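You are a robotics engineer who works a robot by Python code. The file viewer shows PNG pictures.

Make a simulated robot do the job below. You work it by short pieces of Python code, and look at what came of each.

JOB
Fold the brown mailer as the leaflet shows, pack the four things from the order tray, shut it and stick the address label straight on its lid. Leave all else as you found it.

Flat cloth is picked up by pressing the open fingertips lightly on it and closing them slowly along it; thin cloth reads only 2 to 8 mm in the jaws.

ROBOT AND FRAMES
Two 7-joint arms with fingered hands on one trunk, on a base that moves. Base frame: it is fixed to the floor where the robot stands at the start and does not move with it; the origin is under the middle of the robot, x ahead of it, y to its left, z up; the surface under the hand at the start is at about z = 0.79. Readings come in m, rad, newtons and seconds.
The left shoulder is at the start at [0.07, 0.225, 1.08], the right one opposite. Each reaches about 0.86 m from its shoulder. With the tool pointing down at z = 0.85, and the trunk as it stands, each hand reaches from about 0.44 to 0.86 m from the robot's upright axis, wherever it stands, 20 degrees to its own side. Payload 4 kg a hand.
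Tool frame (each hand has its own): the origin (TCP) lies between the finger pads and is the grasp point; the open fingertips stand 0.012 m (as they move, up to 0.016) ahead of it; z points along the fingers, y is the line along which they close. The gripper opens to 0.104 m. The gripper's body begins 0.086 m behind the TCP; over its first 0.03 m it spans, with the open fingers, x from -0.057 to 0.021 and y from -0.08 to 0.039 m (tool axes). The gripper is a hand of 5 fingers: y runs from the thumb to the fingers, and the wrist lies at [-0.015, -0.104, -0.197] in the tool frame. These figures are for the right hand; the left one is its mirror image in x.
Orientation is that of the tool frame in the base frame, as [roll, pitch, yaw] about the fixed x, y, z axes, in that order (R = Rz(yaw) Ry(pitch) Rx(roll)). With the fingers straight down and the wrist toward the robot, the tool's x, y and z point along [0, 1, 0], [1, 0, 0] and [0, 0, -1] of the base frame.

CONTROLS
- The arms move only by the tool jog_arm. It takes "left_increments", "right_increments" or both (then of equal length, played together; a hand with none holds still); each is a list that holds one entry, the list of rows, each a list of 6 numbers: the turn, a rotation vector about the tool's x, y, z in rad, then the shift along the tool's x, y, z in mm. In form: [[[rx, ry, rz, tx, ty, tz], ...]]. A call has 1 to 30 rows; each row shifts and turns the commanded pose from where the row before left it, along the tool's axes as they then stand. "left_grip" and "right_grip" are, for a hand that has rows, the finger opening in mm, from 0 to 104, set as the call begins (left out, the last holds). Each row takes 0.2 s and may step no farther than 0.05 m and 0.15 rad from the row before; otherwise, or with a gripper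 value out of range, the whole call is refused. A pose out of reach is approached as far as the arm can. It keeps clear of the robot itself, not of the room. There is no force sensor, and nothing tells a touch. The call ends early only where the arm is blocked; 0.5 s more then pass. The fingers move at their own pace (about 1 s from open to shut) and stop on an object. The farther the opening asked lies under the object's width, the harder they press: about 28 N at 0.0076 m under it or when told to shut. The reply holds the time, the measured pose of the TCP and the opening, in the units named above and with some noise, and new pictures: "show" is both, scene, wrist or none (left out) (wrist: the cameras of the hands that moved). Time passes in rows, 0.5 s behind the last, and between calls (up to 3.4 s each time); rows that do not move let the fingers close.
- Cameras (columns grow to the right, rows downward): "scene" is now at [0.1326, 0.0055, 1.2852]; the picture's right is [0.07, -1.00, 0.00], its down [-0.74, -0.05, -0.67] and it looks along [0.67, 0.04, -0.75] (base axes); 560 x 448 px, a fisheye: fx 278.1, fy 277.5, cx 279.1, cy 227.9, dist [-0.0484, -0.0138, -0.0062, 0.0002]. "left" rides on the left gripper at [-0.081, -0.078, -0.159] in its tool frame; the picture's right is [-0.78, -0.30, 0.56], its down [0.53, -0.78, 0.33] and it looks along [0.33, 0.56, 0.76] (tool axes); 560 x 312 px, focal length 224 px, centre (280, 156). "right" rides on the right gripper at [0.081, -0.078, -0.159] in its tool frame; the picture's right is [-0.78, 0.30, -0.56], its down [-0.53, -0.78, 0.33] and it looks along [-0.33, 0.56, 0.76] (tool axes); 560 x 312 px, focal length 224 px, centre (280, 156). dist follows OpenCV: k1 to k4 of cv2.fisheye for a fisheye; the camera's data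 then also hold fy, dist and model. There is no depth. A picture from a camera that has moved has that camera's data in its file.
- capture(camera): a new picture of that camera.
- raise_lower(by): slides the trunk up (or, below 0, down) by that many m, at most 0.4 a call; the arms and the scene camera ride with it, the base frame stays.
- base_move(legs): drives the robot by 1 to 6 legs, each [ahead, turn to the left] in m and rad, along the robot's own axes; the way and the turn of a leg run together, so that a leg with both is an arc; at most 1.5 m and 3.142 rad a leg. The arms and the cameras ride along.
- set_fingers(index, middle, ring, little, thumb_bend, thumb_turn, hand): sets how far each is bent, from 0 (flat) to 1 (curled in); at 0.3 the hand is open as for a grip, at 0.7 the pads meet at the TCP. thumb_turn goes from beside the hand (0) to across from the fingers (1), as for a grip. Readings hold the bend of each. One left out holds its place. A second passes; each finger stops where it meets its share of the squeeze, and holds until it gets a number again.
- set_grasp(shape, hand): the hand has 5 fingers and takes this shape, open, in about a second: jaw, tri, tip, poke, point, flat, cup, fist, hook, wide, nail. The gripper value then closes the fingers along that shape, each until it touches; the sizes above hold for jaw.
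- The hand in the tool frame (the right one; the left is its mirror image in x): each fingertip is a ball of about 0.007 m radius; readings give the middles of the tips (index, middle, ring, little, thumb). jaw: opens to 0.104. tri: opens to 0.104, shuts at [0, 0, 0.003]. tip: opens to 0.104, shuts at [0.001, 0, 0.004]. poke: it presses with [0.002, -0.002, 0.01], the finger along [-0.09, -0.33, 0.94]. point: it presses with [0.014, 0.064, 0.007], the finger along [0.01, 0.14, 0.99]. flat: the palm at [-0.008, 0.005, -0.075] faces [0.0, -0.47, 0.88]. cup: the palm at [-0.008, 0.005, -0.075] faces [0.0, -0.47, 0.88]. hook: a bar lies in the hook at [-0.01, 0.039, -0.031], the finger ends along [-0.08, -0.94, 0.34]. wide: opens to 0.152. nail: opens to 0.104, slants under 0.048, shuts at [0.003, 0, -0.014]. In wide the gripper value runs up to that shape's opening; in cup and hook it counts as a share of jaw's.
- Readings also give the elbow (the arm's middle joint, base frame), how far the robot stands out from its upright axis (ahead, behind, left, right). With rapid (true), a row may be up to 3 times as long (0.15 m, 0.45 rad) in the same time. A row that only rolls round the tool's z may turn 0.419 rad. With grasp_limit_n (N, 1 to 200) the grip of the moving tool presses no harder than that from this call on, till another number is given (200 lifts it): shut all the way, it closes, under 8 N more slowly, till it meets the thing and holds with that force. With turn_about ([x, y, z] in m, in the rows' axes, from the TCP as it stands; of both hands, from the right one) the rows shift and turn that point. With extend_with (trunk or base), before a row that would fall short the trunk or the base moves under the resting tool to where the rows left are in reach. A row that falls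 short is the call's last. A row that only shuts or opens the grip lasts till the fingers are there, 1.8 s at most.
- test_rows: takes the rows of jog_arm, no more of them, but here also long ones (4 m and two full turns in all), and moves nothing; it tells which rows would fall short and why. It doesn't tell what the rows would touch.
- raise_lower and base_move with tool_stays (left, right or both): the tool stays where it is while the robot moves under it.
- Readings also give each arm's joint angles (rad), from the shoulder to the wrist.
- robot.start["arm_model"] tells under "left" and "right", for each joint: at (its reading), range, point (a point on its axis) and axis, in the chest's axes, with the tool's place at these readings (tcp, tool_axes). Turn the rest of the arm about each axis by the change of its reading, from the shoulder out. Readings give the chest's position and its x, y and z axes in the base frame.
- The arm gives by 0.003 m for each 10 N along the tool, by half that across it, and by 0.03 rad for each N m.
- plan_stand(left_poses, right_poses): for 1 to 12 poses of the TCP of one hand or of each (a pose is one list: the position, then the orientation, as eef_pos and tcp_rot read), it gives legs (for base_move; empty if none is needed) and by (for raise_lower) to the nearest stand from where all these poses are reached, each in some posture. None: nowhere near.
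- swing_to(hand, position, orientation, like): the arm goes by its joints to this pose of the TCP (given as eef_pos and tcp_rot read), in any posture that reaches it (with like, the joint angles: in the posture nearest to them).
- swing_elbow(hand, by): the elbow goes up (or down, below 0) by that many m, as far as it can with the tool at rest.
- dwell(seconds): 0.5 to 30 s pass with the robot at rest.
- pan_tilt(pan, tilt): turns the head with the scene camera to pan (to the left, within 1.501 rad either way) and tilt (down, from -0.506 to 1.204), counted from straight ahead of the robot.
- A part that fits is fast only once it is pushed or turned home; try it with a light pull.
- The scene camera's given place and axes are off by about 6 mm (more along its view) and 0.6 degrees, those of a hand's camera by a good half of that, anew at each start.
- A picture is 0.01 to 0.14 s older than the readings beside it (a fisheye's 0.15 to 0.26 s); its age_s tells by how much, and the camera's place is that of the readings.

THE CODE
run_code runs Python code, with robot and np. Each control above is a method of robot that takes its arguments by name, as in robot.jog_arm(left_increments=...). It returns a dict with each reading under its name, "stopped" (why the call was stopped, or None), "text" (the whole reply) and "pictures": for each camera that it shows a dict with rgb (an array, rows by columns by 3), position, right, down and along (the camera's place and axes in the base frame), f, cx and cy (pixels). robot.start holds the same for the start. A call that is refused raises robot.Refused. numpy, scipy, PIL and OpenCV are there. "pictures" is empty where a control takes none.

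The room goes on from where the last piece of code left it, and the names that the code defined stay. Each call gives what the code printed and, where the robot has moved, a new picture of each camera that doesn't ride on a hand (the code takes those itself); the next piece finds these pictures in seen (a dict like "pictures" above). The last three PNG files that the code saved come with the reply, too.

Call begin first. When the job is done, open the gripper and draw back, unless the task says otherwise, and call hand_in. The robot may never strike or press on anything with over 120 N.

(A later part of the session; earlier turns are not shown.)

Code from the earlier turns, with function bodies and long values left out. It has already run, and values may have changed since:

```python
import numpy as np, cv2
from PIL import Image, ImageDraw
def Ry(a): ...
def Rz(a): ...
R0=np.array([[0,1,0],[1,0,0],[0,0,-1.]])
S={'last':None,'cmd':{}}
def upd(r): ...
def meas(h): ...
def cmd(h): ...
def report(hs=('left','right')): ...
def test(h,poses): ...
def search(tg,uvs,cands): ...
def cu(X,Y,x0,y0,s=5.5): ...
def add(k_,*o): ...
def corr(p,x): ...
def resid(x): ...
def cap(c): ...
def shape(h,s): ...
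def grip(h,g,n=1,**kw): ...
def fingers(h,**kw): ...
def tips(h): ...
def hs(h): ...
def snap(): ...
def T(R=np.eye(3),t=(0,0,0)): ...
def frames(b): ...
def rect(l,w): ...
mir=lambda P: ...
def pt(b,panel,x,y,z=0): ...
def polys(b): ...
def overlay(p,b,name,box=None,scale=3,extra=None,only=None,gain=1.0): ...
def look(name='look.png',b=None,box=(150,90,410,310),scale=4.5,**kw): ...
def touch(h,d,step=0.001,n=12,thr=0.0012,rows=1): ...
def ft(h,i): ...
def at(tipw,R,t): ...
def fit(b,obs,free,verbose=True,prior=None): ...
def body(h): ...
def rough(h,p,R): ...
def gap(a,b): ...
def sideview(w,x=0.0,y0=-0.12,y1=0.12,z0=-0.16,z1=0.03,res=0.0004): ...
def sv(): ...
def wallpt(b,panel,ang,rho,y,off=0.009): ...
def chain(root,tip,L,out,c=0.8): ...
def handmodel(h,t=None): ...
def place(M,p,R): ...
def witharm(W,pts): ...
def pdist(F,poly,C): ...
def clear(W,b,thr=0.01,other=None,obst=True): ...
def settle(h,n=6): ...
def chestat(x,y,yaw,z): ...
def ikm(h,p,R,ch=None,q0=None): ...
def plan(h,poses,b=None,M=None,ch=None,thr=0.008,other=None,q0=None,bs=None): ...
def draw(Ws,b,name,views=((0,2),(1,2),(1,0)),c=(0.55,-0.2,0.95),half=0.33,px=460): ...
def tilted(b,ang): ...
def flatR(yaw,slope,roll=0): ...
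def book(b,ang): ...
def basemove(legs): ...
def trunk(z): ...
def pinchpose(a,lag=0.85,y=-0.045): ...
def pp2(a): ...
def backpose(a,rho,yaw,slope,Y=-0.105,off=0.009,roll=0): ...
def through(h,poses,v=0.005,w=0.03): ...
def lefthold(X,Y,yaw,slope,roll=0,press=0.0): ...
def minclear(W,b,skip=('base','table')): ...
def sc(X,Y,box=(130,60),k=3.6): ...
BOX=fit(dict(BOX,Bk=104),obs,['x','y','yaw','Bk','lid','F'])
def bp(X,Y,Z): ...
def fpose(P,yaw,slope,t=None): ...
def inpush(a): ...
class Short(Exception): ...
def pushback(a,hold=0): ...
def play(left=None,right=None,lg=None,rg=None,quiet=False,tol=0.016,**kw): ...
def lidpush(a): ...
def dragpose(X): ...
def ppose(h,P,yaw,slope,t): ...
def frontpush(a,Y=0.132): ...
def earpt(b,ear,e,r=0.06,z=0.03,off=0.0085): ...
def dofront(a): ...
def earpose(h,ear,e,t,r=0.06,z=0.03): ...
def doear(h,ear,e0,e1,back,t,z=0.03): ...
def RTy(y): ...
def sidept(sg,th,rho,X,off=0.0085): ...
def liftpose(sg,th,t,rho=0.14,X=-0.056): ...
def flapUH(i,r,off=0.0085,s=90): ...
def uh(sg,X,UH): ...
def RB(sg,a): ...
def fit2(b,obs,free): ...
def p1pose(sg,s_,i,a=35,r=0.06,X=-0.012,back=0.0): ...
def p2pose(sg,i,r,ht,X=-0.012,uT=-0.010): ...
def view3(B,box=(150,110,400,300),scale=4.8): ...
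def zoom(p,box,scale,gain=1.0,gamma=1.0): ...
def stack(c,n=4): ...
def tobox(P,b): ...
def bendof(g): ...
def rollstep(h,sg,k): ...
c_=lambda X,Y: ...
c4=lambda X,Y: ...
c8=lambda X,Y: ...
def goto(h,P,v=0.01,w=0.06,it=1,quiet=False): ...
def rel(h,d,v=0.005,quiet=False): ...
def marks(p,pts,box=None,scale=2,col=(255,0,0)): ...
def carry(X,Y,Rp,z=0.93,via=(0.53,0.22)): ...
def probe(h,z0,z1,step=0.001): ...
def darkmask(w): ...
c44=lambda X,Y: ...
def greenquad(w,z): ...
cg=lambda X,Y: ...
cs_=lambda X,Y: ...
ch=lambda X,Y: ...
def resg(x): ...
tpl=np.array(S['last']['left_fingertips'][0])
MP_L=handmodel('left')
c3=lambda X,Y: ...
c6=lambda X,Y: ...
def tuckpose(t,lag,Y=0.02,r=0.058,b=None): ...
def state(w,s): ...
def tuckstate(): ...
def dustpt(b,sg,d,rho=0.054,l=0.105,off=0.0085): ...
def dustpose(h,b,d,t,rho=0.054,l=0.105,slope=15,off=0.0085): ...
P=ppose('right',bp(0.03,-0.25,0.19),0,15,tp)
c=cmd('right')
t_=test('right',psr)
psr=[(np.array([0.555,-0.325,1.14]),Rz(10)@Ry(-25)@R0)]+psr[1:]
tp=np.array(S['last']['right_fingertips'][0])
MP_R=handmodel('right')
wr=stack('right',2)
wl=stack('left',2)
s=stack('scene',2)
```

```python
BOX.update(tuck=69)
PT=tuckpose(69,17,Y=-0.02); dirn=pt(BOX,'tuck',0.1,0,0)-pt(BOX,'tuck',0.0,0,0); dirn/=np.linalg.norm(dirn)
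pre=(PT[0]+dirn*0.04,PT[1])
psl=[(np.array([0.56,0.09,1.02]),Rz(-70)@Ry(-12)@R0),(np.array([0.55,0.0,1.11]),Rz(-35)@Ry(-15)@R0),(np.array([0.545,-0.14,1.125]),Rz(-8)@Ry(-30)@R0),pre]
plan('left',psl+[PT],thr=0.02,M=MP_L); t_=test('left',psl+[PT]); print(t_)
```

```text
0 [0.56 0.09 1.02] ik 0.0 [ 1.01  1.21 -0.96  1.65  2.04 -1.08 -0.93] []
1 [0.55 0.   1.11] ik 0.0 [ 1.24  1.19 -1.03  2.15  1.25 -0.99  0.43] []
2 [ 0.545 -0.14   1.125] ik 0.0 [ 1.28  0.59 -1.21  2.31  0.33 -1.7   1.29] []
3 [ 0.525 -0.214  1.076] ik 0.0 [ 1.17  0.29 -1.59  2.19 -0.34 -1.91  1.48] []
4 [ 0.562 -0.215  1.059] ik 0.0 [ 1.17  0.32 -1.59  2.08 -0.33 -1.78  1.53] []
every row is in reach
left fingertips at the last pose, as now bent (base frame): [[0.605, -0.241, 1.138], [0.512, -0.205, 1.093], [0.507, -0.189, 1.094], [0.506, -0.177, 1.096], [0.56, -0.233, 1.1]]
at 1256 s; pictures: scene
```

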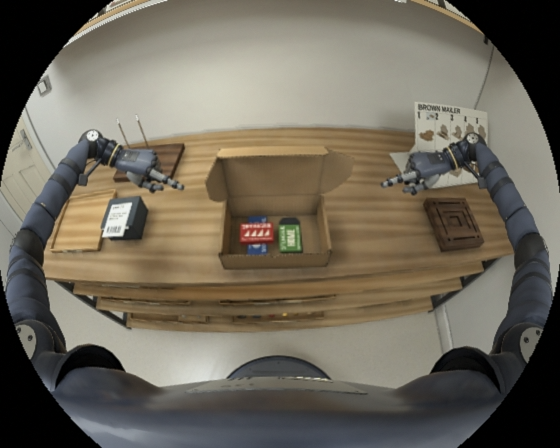

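```python
play(left=through('left',psl[:1],v=0.02,w=0.08),quiet=True)
shape('left','jaw'); shape('left','tri'); grip('left',38,1,grasp_limit_n=200)
play(left=through('left',psl[1:],v=0.018,w=0.07))
goto('left',PT,v=0.005)
a_=overlay(cap('right'),BOX,None,scale=2)
grip('left',0,1); hs('left')
play(left=through('left',[tuckpose(82,18,Y=-0.02)],v=0.003,w=0.03))
BH=dict(BOX,tuck=80)
P0=dustpose('right',BH,-15,tp)
wayD=[(P0[0]+[-0.03,-0.045,0],P0[1]),(P0[0]+[-0.004,-0.038,0],P0[1]),P0]
ds=(0,20,40,60,80,100,106)
plan('right',wayD,b=BH,M=MP_R,thr=0.012); print(test('right',wayD+[dustpose('right',BH,d,tp) for d in ds]))
Image.fromarray(np.vstack([a_,overlay(cap('left'),BH,None,scale=2)])).save('w.png'); overlay(cap('scene'),BH,'look.png',(180,110,370,280),6)
```

```text
left p [ 0.5219 -0.2137  1.0753] err mm [-3.4  0.5 -0.7] deg [ 0.1 -0.1  0.3] w 0.0392 q [ 1.15  0.29 -1.58  2.2  -0.36 -1.92  1.46]
left at [ 0.5633 -0.2153  1.0609] miss mm [1.7 0.  1.7]
tri 0.0003 [0.7, 0.71, 0.96, 0.97, 0.68, 1.0] 
   [[-0.009, 0.003, 0.0039], [0.0075, 0.0039, 0.0032], [0.0249, -0.007, -0.057], [0.0363, -0.0084, -0.0644], [0.0004, -0.0105, 0.0025]]
left p [ 0.5544 -0.2153  1.0504] err mm [-2.7 -0.1  4.1] deg [-0.2 -1.1  0. ] w 0.0 q [ 1.12  0.31 -1.74  2.02 -0.65 -1.8   1.62]
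0 [ 0.615 -0.494  0.94 ] ik 0.0 [ 1.19  0.6  -1.    0.64  1.97 -1.65 -1.71] []
1 [ 0.641 -0.487  0.94 ] ik 0.0 [ 1.34  0.36 -1.04  0.12  1.92 -1.74 -1.93] []
2 [ 0.645 -0.449  0.94 ] ik 0.0 [ 1.25  0.44 -0.98  0.45  1.91 -1.64 -1.73] []
every row is in reach
right fingertips at the last pose, as now bent (base frame): [[0.556, -0.308, 0.983], [0.558, -0.413, 0.998], [0.572, -0.419, 1.004], [0.583, -0.423, 1.007], [0.538, -0.366, 0.978]]
at 1273 s; pictures: scene, w.png, look.png
```

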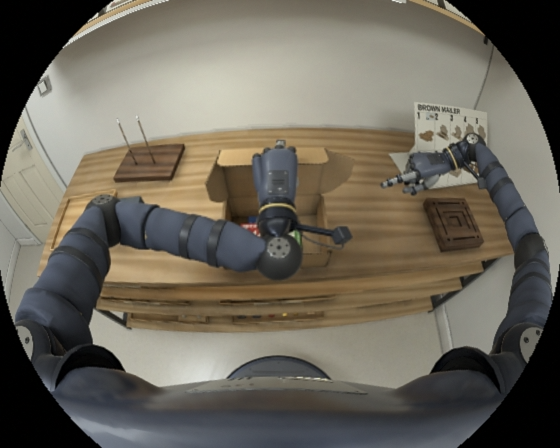

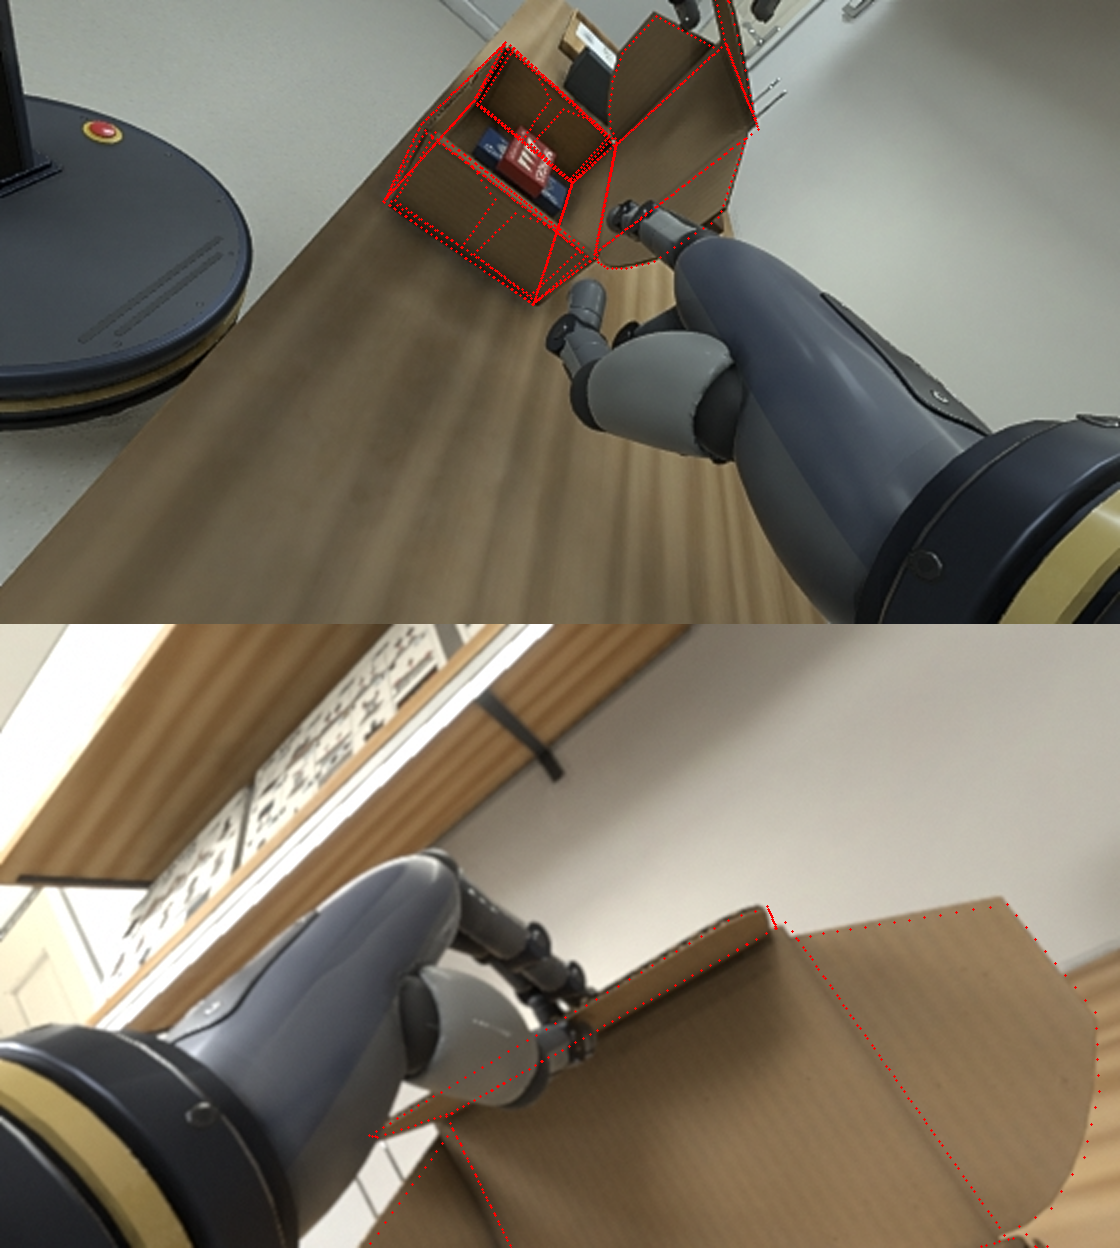

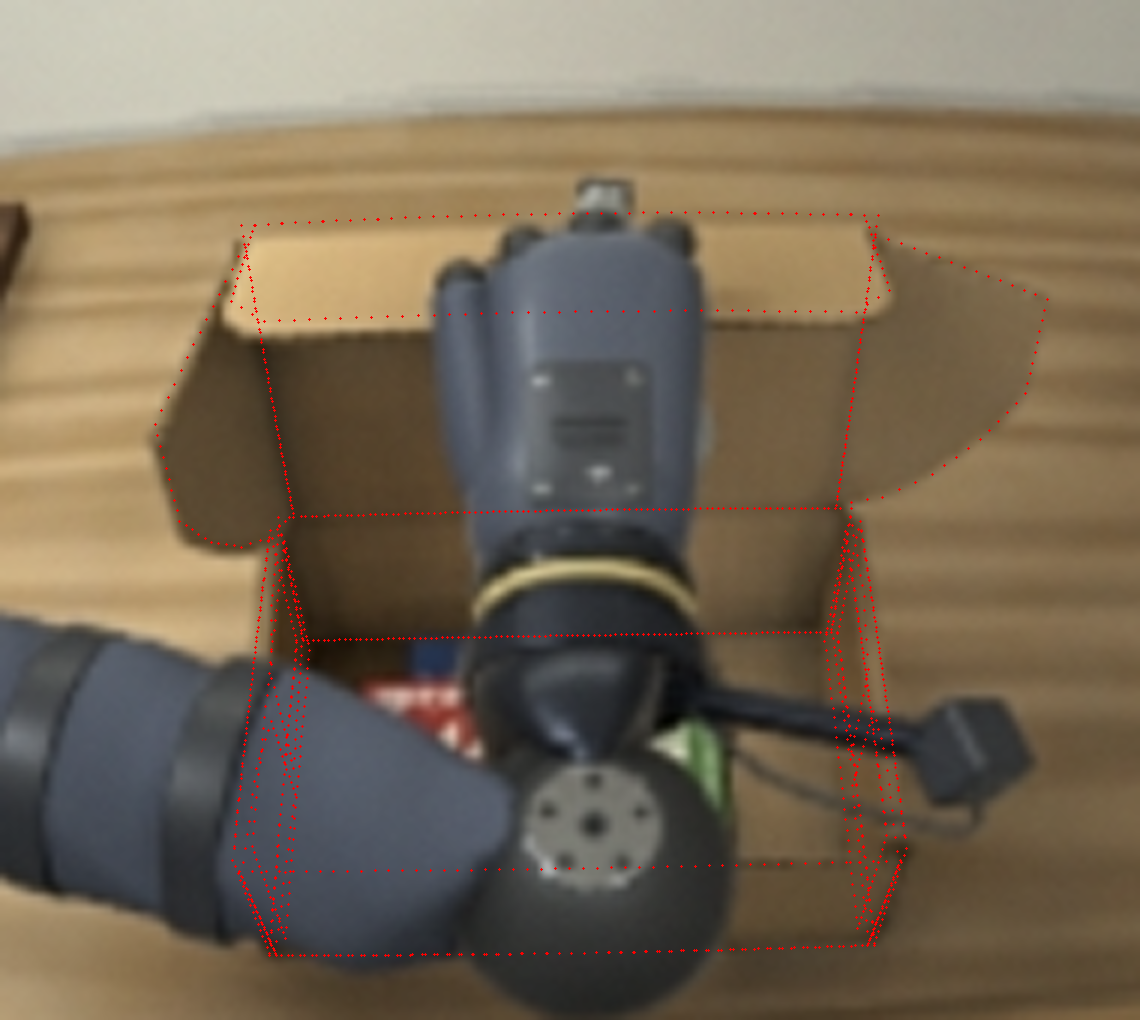

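```python
P0=dustpose('right',BH,-11,tp); Rw=dustpose('right',BH,60,tp)[1]; t0=dustpt(BH,-1,-11)
wayD=[at(t0+[-0.03,-0.042,0],Rw,tp),at(t0+[0.0,-0.034,0],Rw,tp),P0]
plan('right',wayD,b=BH,M=MP_R,thr=0.012)
play(right=through('right',wayD,v=0.01,w=0.05)); print(np.round(tobox(tips('right')[0],BOX),4))
a_=overlay(cap('scene'),BH,None,(280,120,430,240),2.7)
play(right=through('right',[dustpose('right',BH,d,tp) for d in np.linspace(-11,104,16)],v=0.004),quiet=True)
b_=overlay(cap('scene'),dict(BH,dR=100),None,(280,120,430,240),2.7)
play(right=through('right',[dustpose('right',BH,d,tp) for d in np.linspace(104,55,6)],v=0.006),quiet=True)
rel('right',[-0.012,-0.04,0],v=0.01)
c_=overlay(cap('scene'),dict(BH,dR=68),None,(280,120,430,240),2.7)
Image.fromarray(np.hstack([a_,b_,c_])).save('z1.png')
w,w2,s=view3(dict(BH,dR=68),box=(180,110,370,280),scale=6)
```

```text
0 [ 0.604 -0.494  0.94 ] ik 0.0 [ 1.11  0.71 -0.97  0.85  2.   -1.54 -1.57] []
1 [ 0.634 -0.486  0.94 ] ik 0.0 [ 1.2   0.57 -1.    0.6   1.97 -1.59 -1.66] []
2 [ 0.642 -0.451  0.94 ] ik 0.0 [ 1.24  0.47 -1.02  0.5   1.95 -1.63 -1.71] [(9.9, 'index', 'dR'), (10.1, 'indextip', 'dR')]
right p [ 0.6394 -0.4517  0.9397] err mm [-2.2 -0.9 -0.1] deg [-0.1 -0.1  0. ] w 0.0463 q [ 1.22  0.48 -0.99  0.54  1.92 -1.63 -1.7 ]
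[ 0.111  -0.1703  0.187 ]
right p [ 0.5648 -0.4768  0.9429] err mm [-1.3 -0.5 -0.7] deg [-0.2 -0.3  0. ] w 0.0521 q [ 1.02  0.84 -0.97  1.16  2.04 -1.44 -1.46]
at 1290 s; pictures: scene, z1.png, w.png, look.png
```

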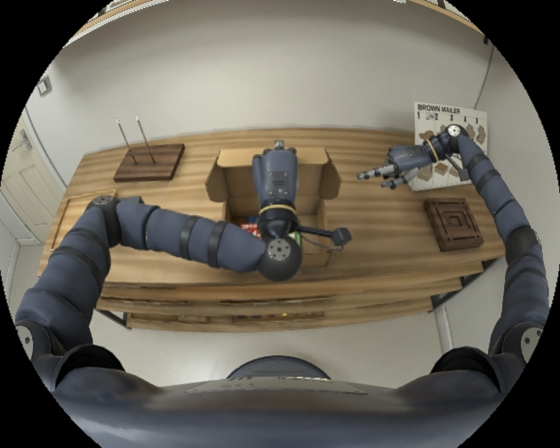

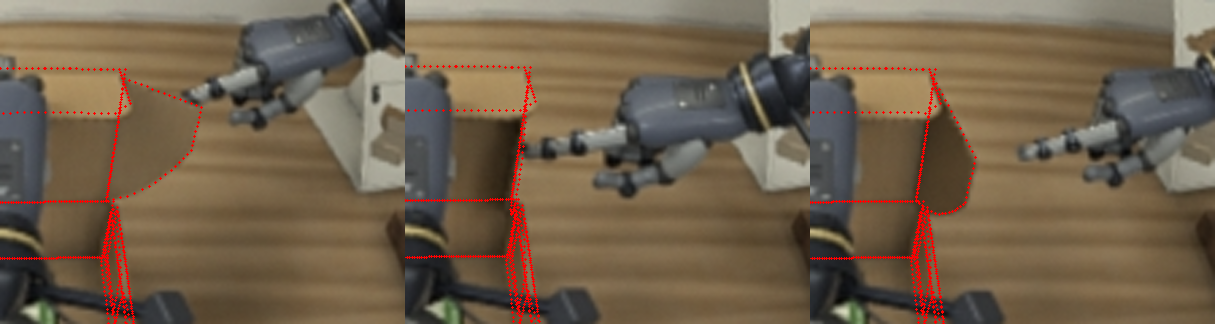

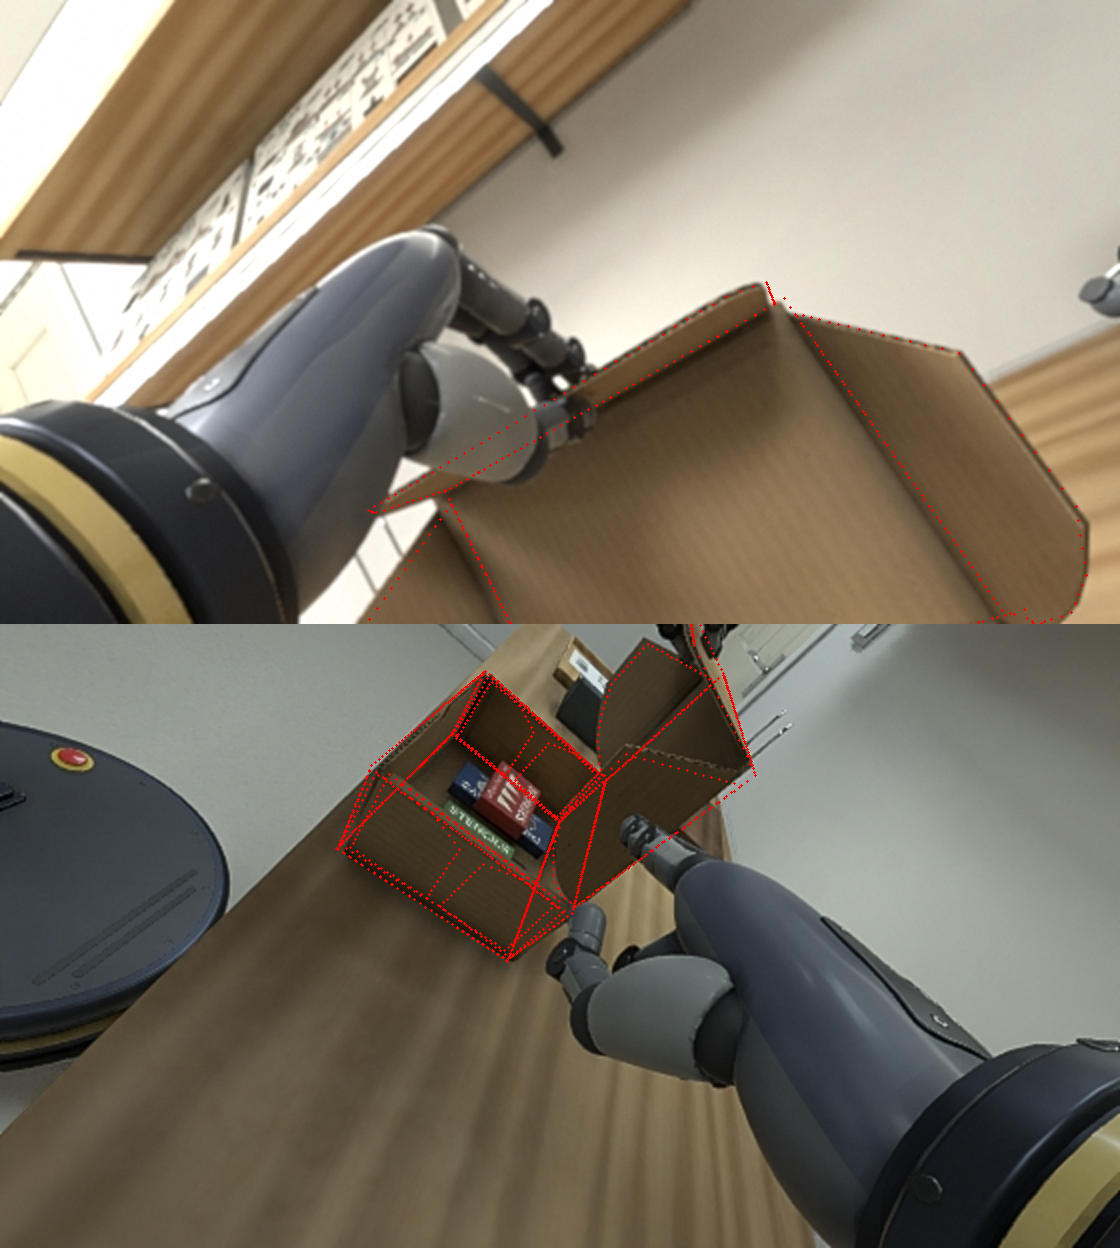

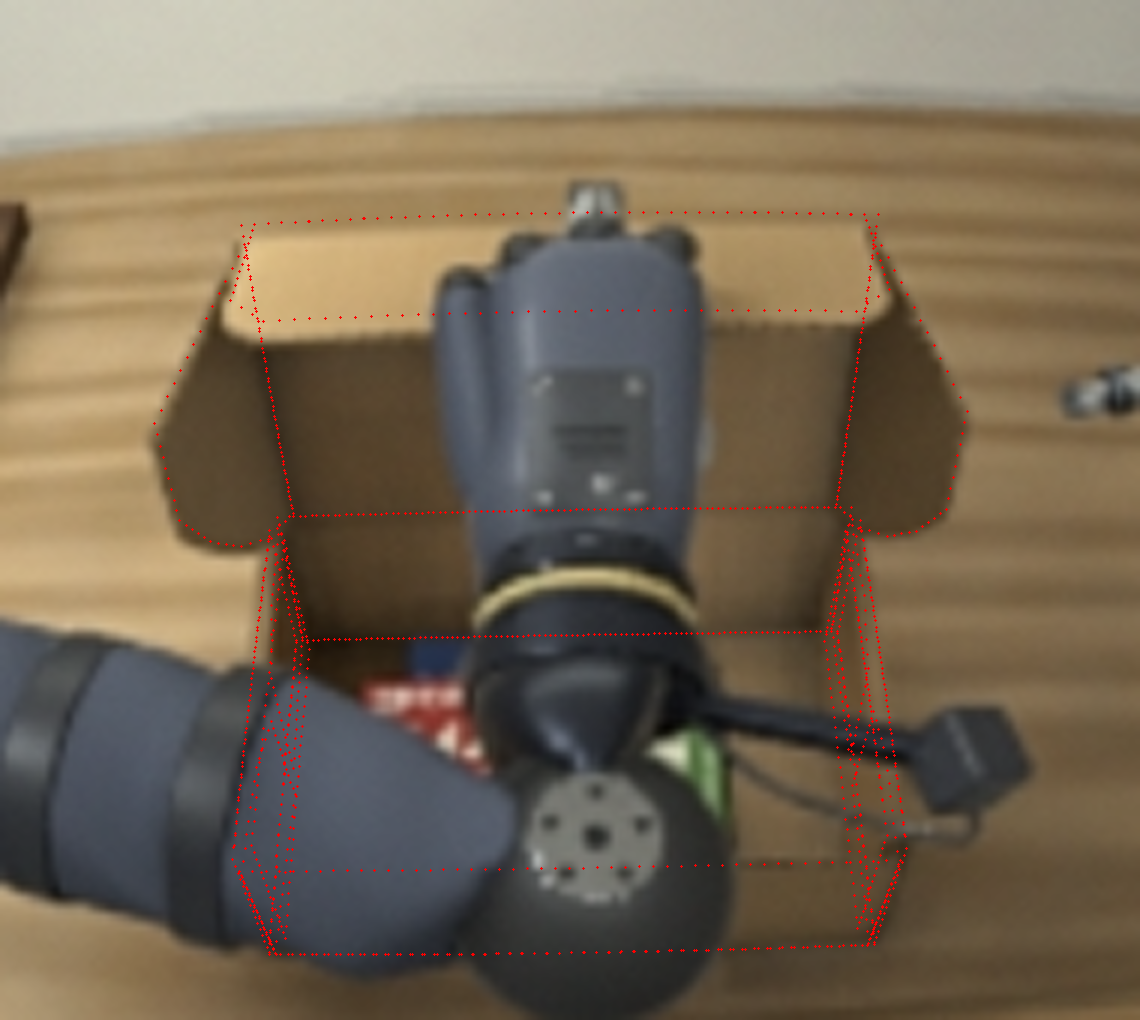

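```python
import inspect
BOX['dR']=68
print(BOX)
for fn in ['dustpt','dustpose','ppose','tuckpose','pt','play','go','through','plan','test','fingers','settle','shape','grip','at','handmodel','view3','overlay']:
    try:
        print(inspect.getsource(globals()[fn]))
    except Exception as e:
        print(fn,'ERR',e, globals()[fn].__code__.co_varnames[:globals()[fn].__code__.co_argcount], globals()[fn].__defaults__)
report()
view3(BOX)
```

```text
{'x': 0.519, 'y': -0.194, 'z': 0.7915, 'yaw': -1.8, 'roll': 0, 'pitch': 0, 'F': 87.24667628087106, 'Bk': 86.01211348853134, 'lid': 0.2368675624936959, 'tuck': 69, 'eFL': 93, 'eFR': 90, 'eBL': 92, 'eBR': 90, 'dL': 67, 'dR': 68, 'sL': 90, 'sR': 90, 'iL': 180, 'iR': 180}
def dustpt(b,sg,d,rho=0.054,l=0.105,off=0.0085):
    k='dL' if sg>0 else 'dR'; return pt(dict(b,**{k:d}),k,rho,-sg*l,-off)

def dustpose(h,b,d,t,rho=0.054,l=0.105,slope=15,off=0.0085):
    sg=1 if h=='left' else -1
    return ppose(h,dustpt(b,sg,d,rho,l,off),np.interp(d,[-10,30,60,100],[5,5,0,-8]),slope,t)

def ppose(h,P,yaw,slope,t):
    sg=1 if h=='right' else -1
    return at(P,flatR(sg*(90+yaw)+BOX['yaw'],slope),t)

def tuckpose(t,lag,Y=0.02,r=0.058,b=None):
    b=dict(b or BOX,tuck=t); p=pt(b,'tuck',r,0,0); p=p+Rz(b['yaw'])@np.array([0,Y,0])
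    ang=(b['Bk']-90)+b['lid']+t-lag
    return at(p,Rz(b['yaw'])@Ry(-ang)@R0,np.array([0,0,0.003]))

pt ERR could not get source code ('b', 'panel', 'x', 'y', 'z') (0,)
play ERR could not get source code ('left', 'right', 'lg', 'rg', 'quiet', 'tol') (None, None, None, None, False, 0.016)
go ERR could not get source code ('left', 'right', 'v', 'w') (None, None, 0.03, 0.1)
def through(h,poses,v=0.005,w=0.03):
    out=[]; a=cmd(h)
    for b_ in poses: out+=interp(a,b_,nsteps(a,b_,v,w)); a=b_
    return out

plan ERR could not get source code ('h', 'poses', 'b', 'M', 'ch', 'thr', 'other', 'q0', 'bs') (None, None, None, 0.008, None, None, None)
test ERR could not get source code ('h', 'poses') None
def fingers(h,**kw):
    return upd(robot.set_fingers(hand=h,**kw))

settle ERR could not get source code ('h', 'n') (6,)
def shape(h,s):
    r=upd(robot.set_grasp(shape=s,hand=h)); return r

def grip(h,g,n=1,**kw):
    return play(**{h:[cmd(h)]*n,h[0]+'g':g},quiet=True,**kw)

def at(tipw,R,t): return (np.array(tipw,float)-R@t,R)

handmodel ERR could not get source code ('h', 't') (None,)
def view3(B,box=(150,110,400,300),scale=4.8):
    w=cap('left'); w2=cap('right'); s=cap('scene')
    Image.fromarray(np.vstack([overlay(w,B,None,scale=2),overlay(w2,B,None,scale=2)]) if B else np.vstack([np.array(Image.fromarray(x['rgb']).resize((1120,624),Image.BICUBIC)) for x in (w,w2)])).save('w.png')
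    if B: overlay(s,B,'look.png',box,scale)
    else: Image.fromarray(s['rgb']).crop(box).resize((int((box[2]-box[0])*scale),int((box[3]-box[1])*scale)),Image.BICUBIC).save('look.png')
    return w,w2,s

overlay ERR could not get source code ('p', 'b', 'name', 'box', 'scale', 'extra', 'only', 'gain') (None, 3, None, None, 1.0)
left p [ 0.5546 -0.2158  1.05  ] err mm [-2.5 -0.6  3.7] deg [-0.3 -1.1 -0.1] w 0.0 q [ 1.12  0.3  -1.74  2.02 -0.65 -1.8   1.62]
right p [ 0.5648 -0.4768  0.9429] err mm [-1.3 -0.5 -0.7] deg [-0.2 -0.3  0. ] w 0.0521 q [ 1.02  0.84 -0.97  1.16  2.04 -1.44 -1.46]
at 1290 s; pictures: w.png, look.png
```

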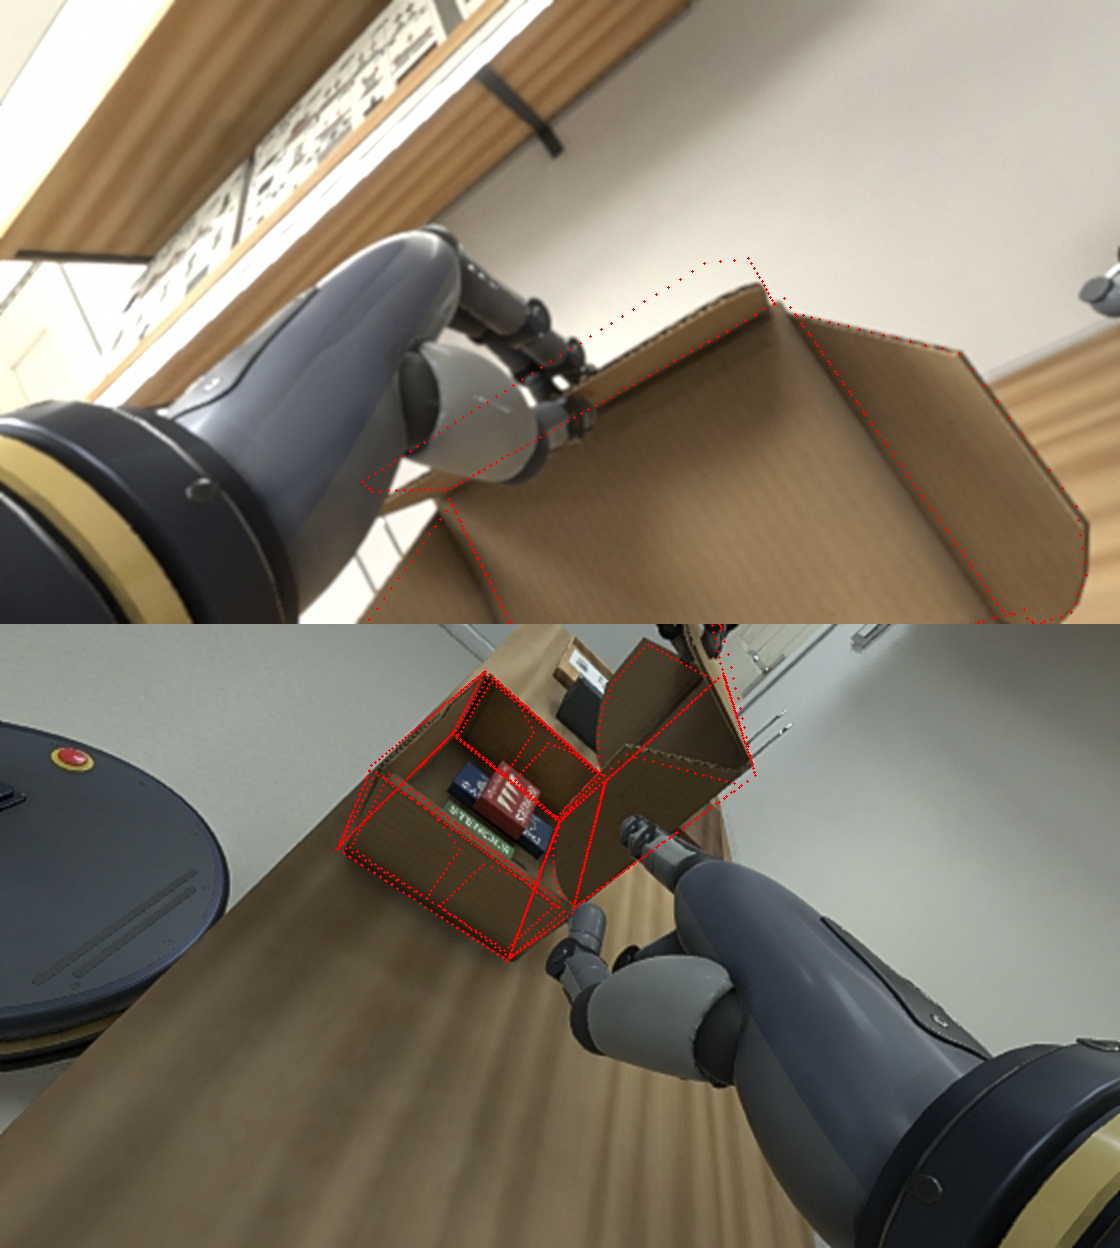

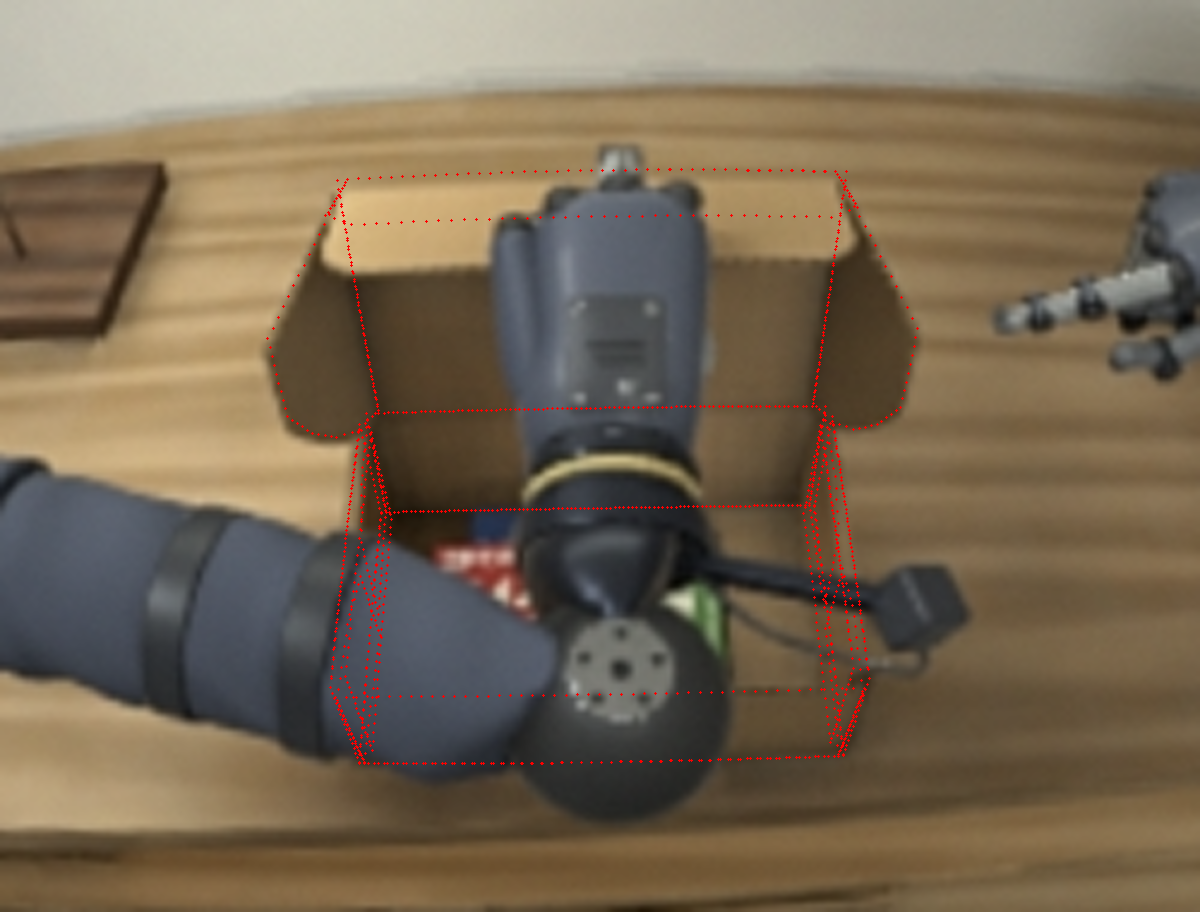

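```python
ps=[tuckpose(t,lag,Y=-0.02) for t,lag in [(78,18),(73,17.5),(69,17)]]
play(left=through('left',ps,0.003,0.03),quiet=True)
grip('left',40,n=4)
report()
P,R=cmd('left')
b=dict(BOX,tuck=69)
dirn=pt(b,'tuck',0.076,0,0)-pt(b,'tuck',0,0,0); dirn/=np.linalg.norm(dirn); print(dirn)
print(psl)
back=[(P+dirn*0.035,R),(np.array([0.53,-0.19,1.095]),Rz(-4)@Ry(-38)@R0),(np.array([0.545,-0.14,1.125]),Rz(-8)@Ry(-30)@R0),(np.array([0.55,0,1.11]),Rz(-35)@Ry(-15)@R0),(np.array([0.56,0.09,1.02]),Rz(-70)@Ry(-12)@R0)]
test('left',back)
print(tips('left'))
view3(BOX)
```

```text
left p [ 0.561  -0.2169  1.059 ] err mm [-0.6 -1.6 -0.2] deg [-0.  -0.   0.2] w 0.0407 q [ 1.15  0.31 -1.58  2.08 -0.35 -1.78  1.52]
right p [ 0.5662 -0.4767  0.9422] err mm [ 0.1 -0.4 -1.4] deg [-0.2 -0.2  0.1] w 0.0521 q [ 1.02  0.84 -0.97  1.16  2.04 -1.44 -1.46]
[-0.9077  0.0285  0.4187]
[(array([0.56, 0.09, 1.02]), array([[ 0.9397,  0.3345,  0.0711],
       [ 0.342 , -0.9192, -0.1954],
       [ 0.    ,  0.2079, -0.9781]])), (array([0.55, 0.  , 1.11]), array([[ 0.5736,  0.7912,  0.212 ],
       [ 0.8192, -0.554 , -0.1485],
       [ 0.    ,  0.2588, -0.9659]])), (array([ 0.545, -0.14 ,  1.125]), array([[ 0.1392,  0.8576,  0.4951],
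       [ 0.9903, -0.1205, -0.0696],
       [ 0.    ,  0.5   , -0.866 ]])), (array([ 0.5253, -0.2142,  1.076 ]), array([[ 0.0314,  0.6656,  0.7457],
       [ 0.9995, -0.0209, -0.0234],
       [ 0.    ,  0.746 , -0.6659]]))]
[[ 0.5825 -0.2267  1.0765]
 [ 0.5816 -0.2089  1.0764]
 [ 0.5152 -0.1901  1.0906]
 [ 0.5101 -0.1783  1.0946]
 [ 0.5444 -0.217   1.0368]]
at 1294 s; pictures: scene, w.png, look.png
```

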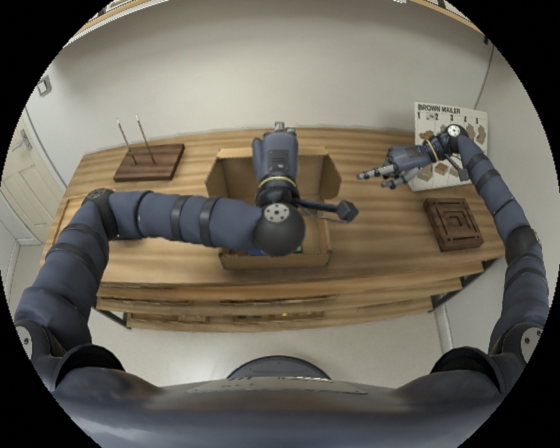

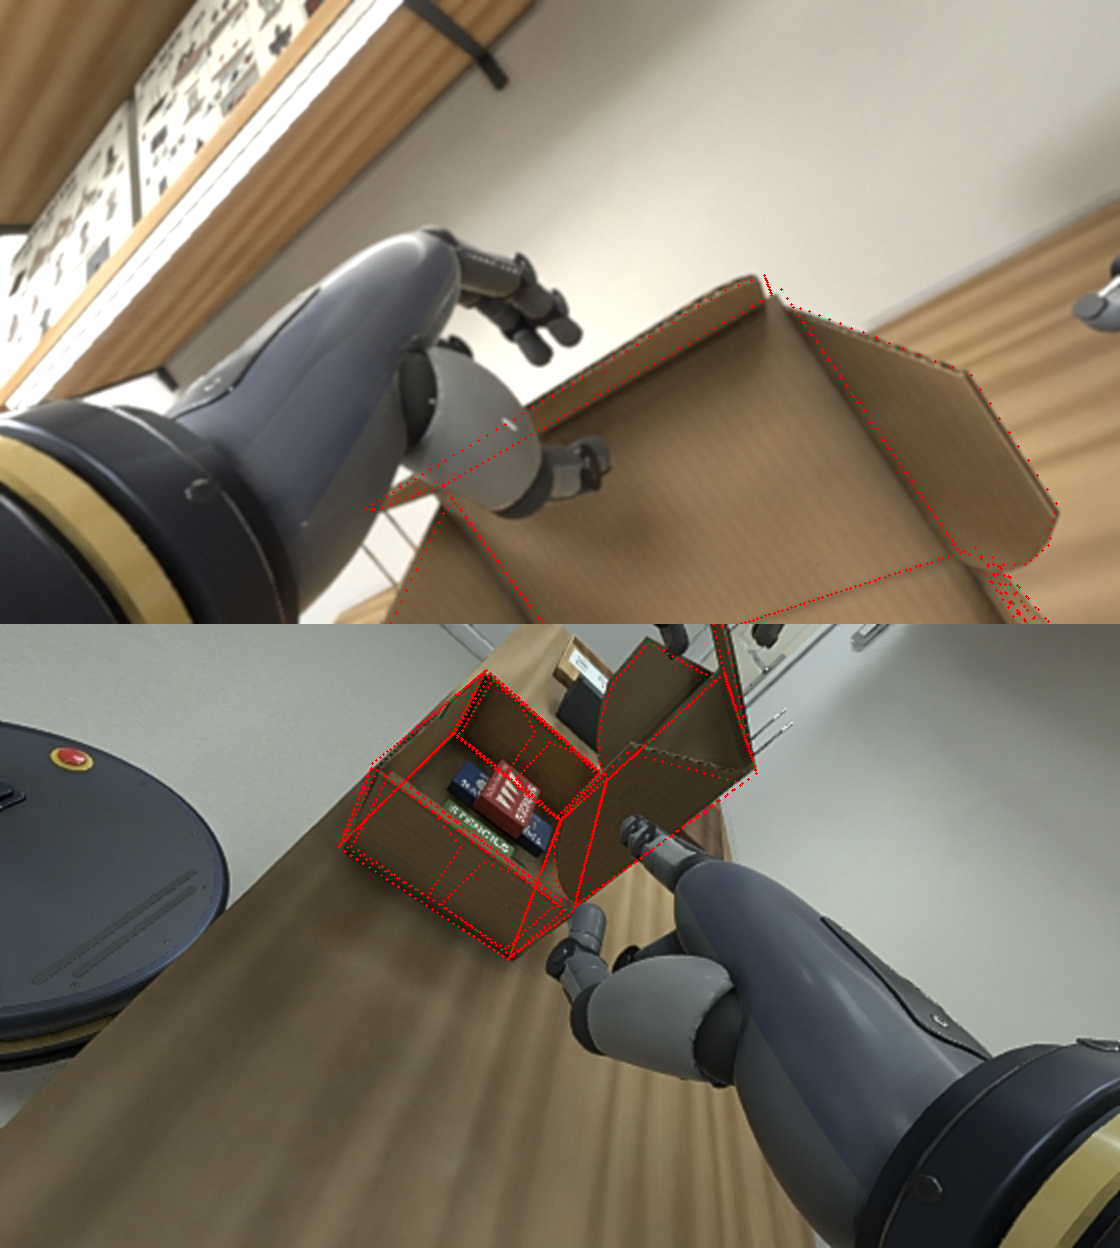

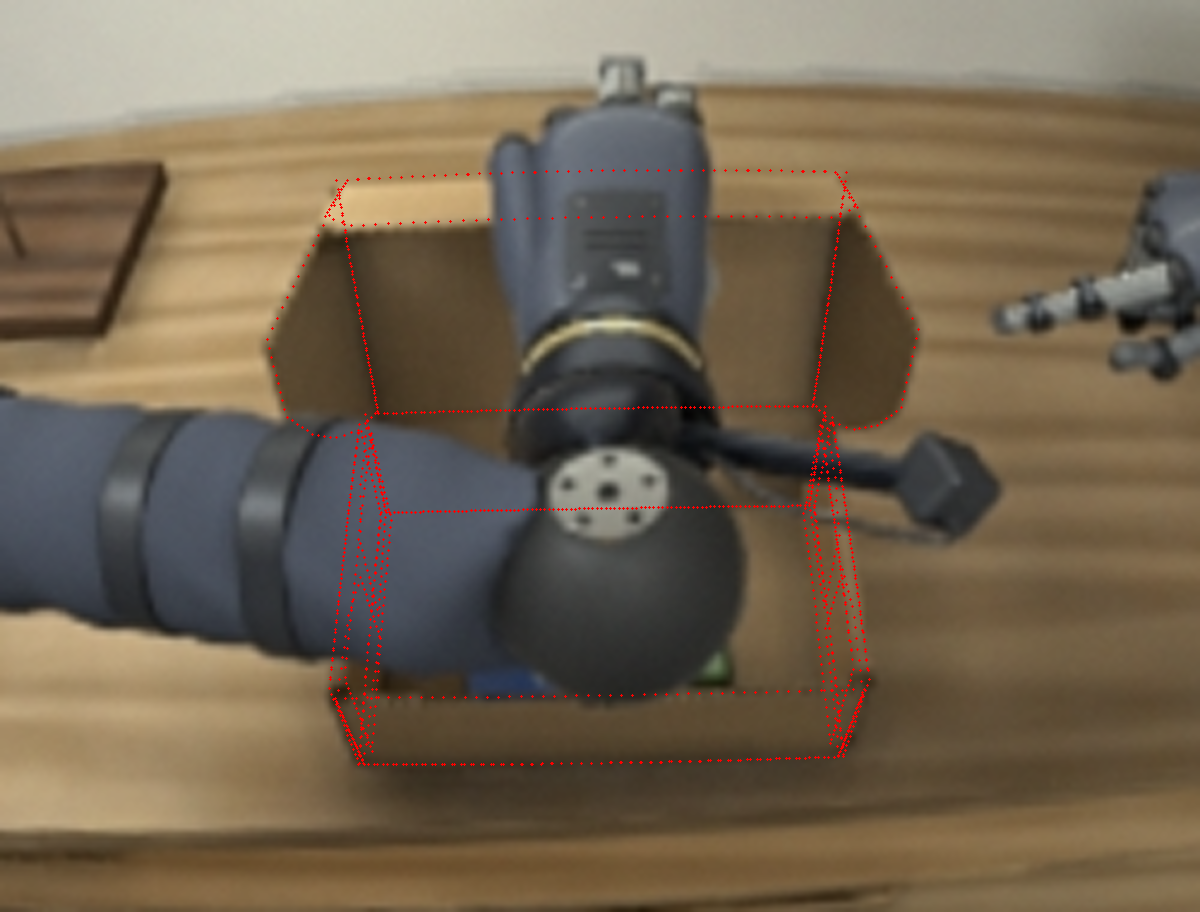

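```python
back=psl[::-1]
print(test('left',back))
print(pt(BOX,'tuck',0.076,0,0))
print(plan('left',back,b=BOX))
```

```text
every row is in reach
left fingertips at the last pose, as now bent (base frame): [[0.559, 0.061, 1.022], [0.576, 0.067, 1.022], [0.576, 0.116, 1.073], [0.586, 0.122, 1.079], [0.549, 0.115, 1.011]]
[ 0.5481 -0.1949  1.0648]
0 [ 0.525 -0.214  1.076] ik 0.0 [ 1.16  0.29 -1.58  2.19 -0.35 -1.9   1.47] []
1 [ 0.545 -0.14   1.125] ik 0.0 [ 1.26  0.58 -1.2   2.31  0.32 -1.7   1.28] []
2 [0.55 0.   1.11] ik 0.0 [ 1.25  1.19 -1.04  2.15  1.25 -0.98  0.43] []
3 [0.56 0.09 1.02] ik 0.0 [ 1.07  1.22 -1.04  1.65  2.07 -1.06 -0.95] []
[ 1.0668  1.218  -1.0408  1.6475  2.0691 -1.0609 -0.9482]
at 1294 s; pictures: scene
```

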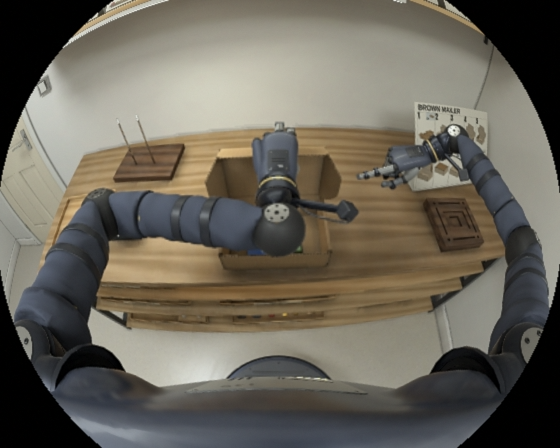

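```python
play(left=through('left',back[:1],0.006,0.04),quiet=True)
play(left=through('left',back[1:],0.02,0.08),quiet=True)
shape('left','jaw'); shape('left','point'); upd(robot.dwell(seconds=1)); fingers('left',index=0.05); settle('left')
report()
P,R=meas('left'); T=tips('left'); print(np.round((T-P)@R,4))
P,R=meas('right'); T=tips('right'); print(np.round((T-P)@R,4)); print(tp,tpl)
w,w2,s=view3(BOX)
```

```text
left p [0.5597 0.0911 1.0173] err mm [-0.3  1.1 -2.7] deg [-0.3 -0.1  0.1] w 0.0472 q [ 1.    1.22 -0.96  1.65  2.05 -1.07 -0.95]
right p [ 0.566  -0.4763  0.943 ] err mm [-0.1  0.  -0.6] deg [-0.2 -0.2  0.1] w 0.0521 q [ 1.02  0.84 -0.97  1.16  2.04 -1.44 -1.46]
[[-0.0102  0.0919 -0.0202]
 [ 0.01   -0.0074 -0.0569]
 [ 0.0253 -0.0096 -0.0633]
 [ 0.0367 -0.0094 -0.0673]
 [-0.017   0.03   -0.0274]]
[[ 0.0093  0.0971 -0.0248]
 [-0.0097 -0.0071 -0.0571]
 [-0.0251 -0.0083 -0.0626]
 [-0.0367 -0.0102 -0.0658]
 [ 0.0181  0.0309 -0.0268]]
[ 0.01    0.0912 -0.019 ] [-0.0116  0.0914 -0.0189]
Traceback (most recent call last):
  File "code172", line 7, in <module>
    w,w2,s=view3(BOX)
           ~~~~~^^^^^
  File "code92", line 5, in view3
    Image.fromarray(np.vstack([overlay(w,B,None,scale=2),overlay(w2,B,None,scale=2)]) if B else np.vstack([np.array(Image.fromarray(x['rgb']).resize((1120,624),Image.BICUBIC)) for x in (w,w2)])).save('w.png')
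                               ~~~~~~~^^^^^^^^^^^^^^^^^^
TypeError: 'numpy.ndarray' object is not callable
at 1307 s; pictures: scene
```

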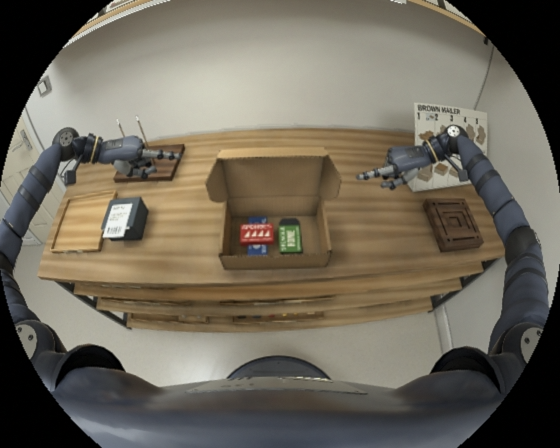

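```python
import types,dis
def names(c):
    s=set(c.co_names)
    for k in c.co_consts:
        if isinstance(k,types.CodeType): s|=names(k)
    return s
for n,f in list(globals().items()):
    if isinstance(f,types.FunctionType):
        u=names(f.__code__)&{'T','P','R','b','ps','dirn','back','fn','w','w2','s'}
        if u: print(n,u,f.__code__.co_filename)
import traceback
try: overlay(cap('scene'),BOX,'look.png',(150,110,400,300),4.8)
except Exception: print(traceback.format_exc())
```

```text
rows_from {'T'} <string>
interp {'T'} <string>
nsteps {'T'} <string>
err {'T'} <string>
fk {'T'} <string>
chest {'T'} <string>
ik {'T'} <string>
tips {'T'} code14
search {'T'} code8
corr {'T'} code13
frames {'T'} <string>
rough {'T'} code27
sideview {'T'} code28
place {'T'} <string>
lefthold {'T'} code54
dragpose {'T'} code68
Traceback (most recent call last):
  File "code173", line 12, in <module>
    try: overlay(cap('scene'),BOX,'look.png',(150,110,400,300),4.8)
         ~~~~~~~^^^^^^^^^^^^^^^^^^^^^^^^^^^^^^^^^^^^^^^^^^^^^^^^^^^
  File "<string>", line 34, in overlay
  File "<string>", line 27, in polys
  File "<string>", line 8, in frames
TypeError: 'numpy.ndarray' object is not callable
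at 1307 s; pictures: none, as the robot has not moved
```

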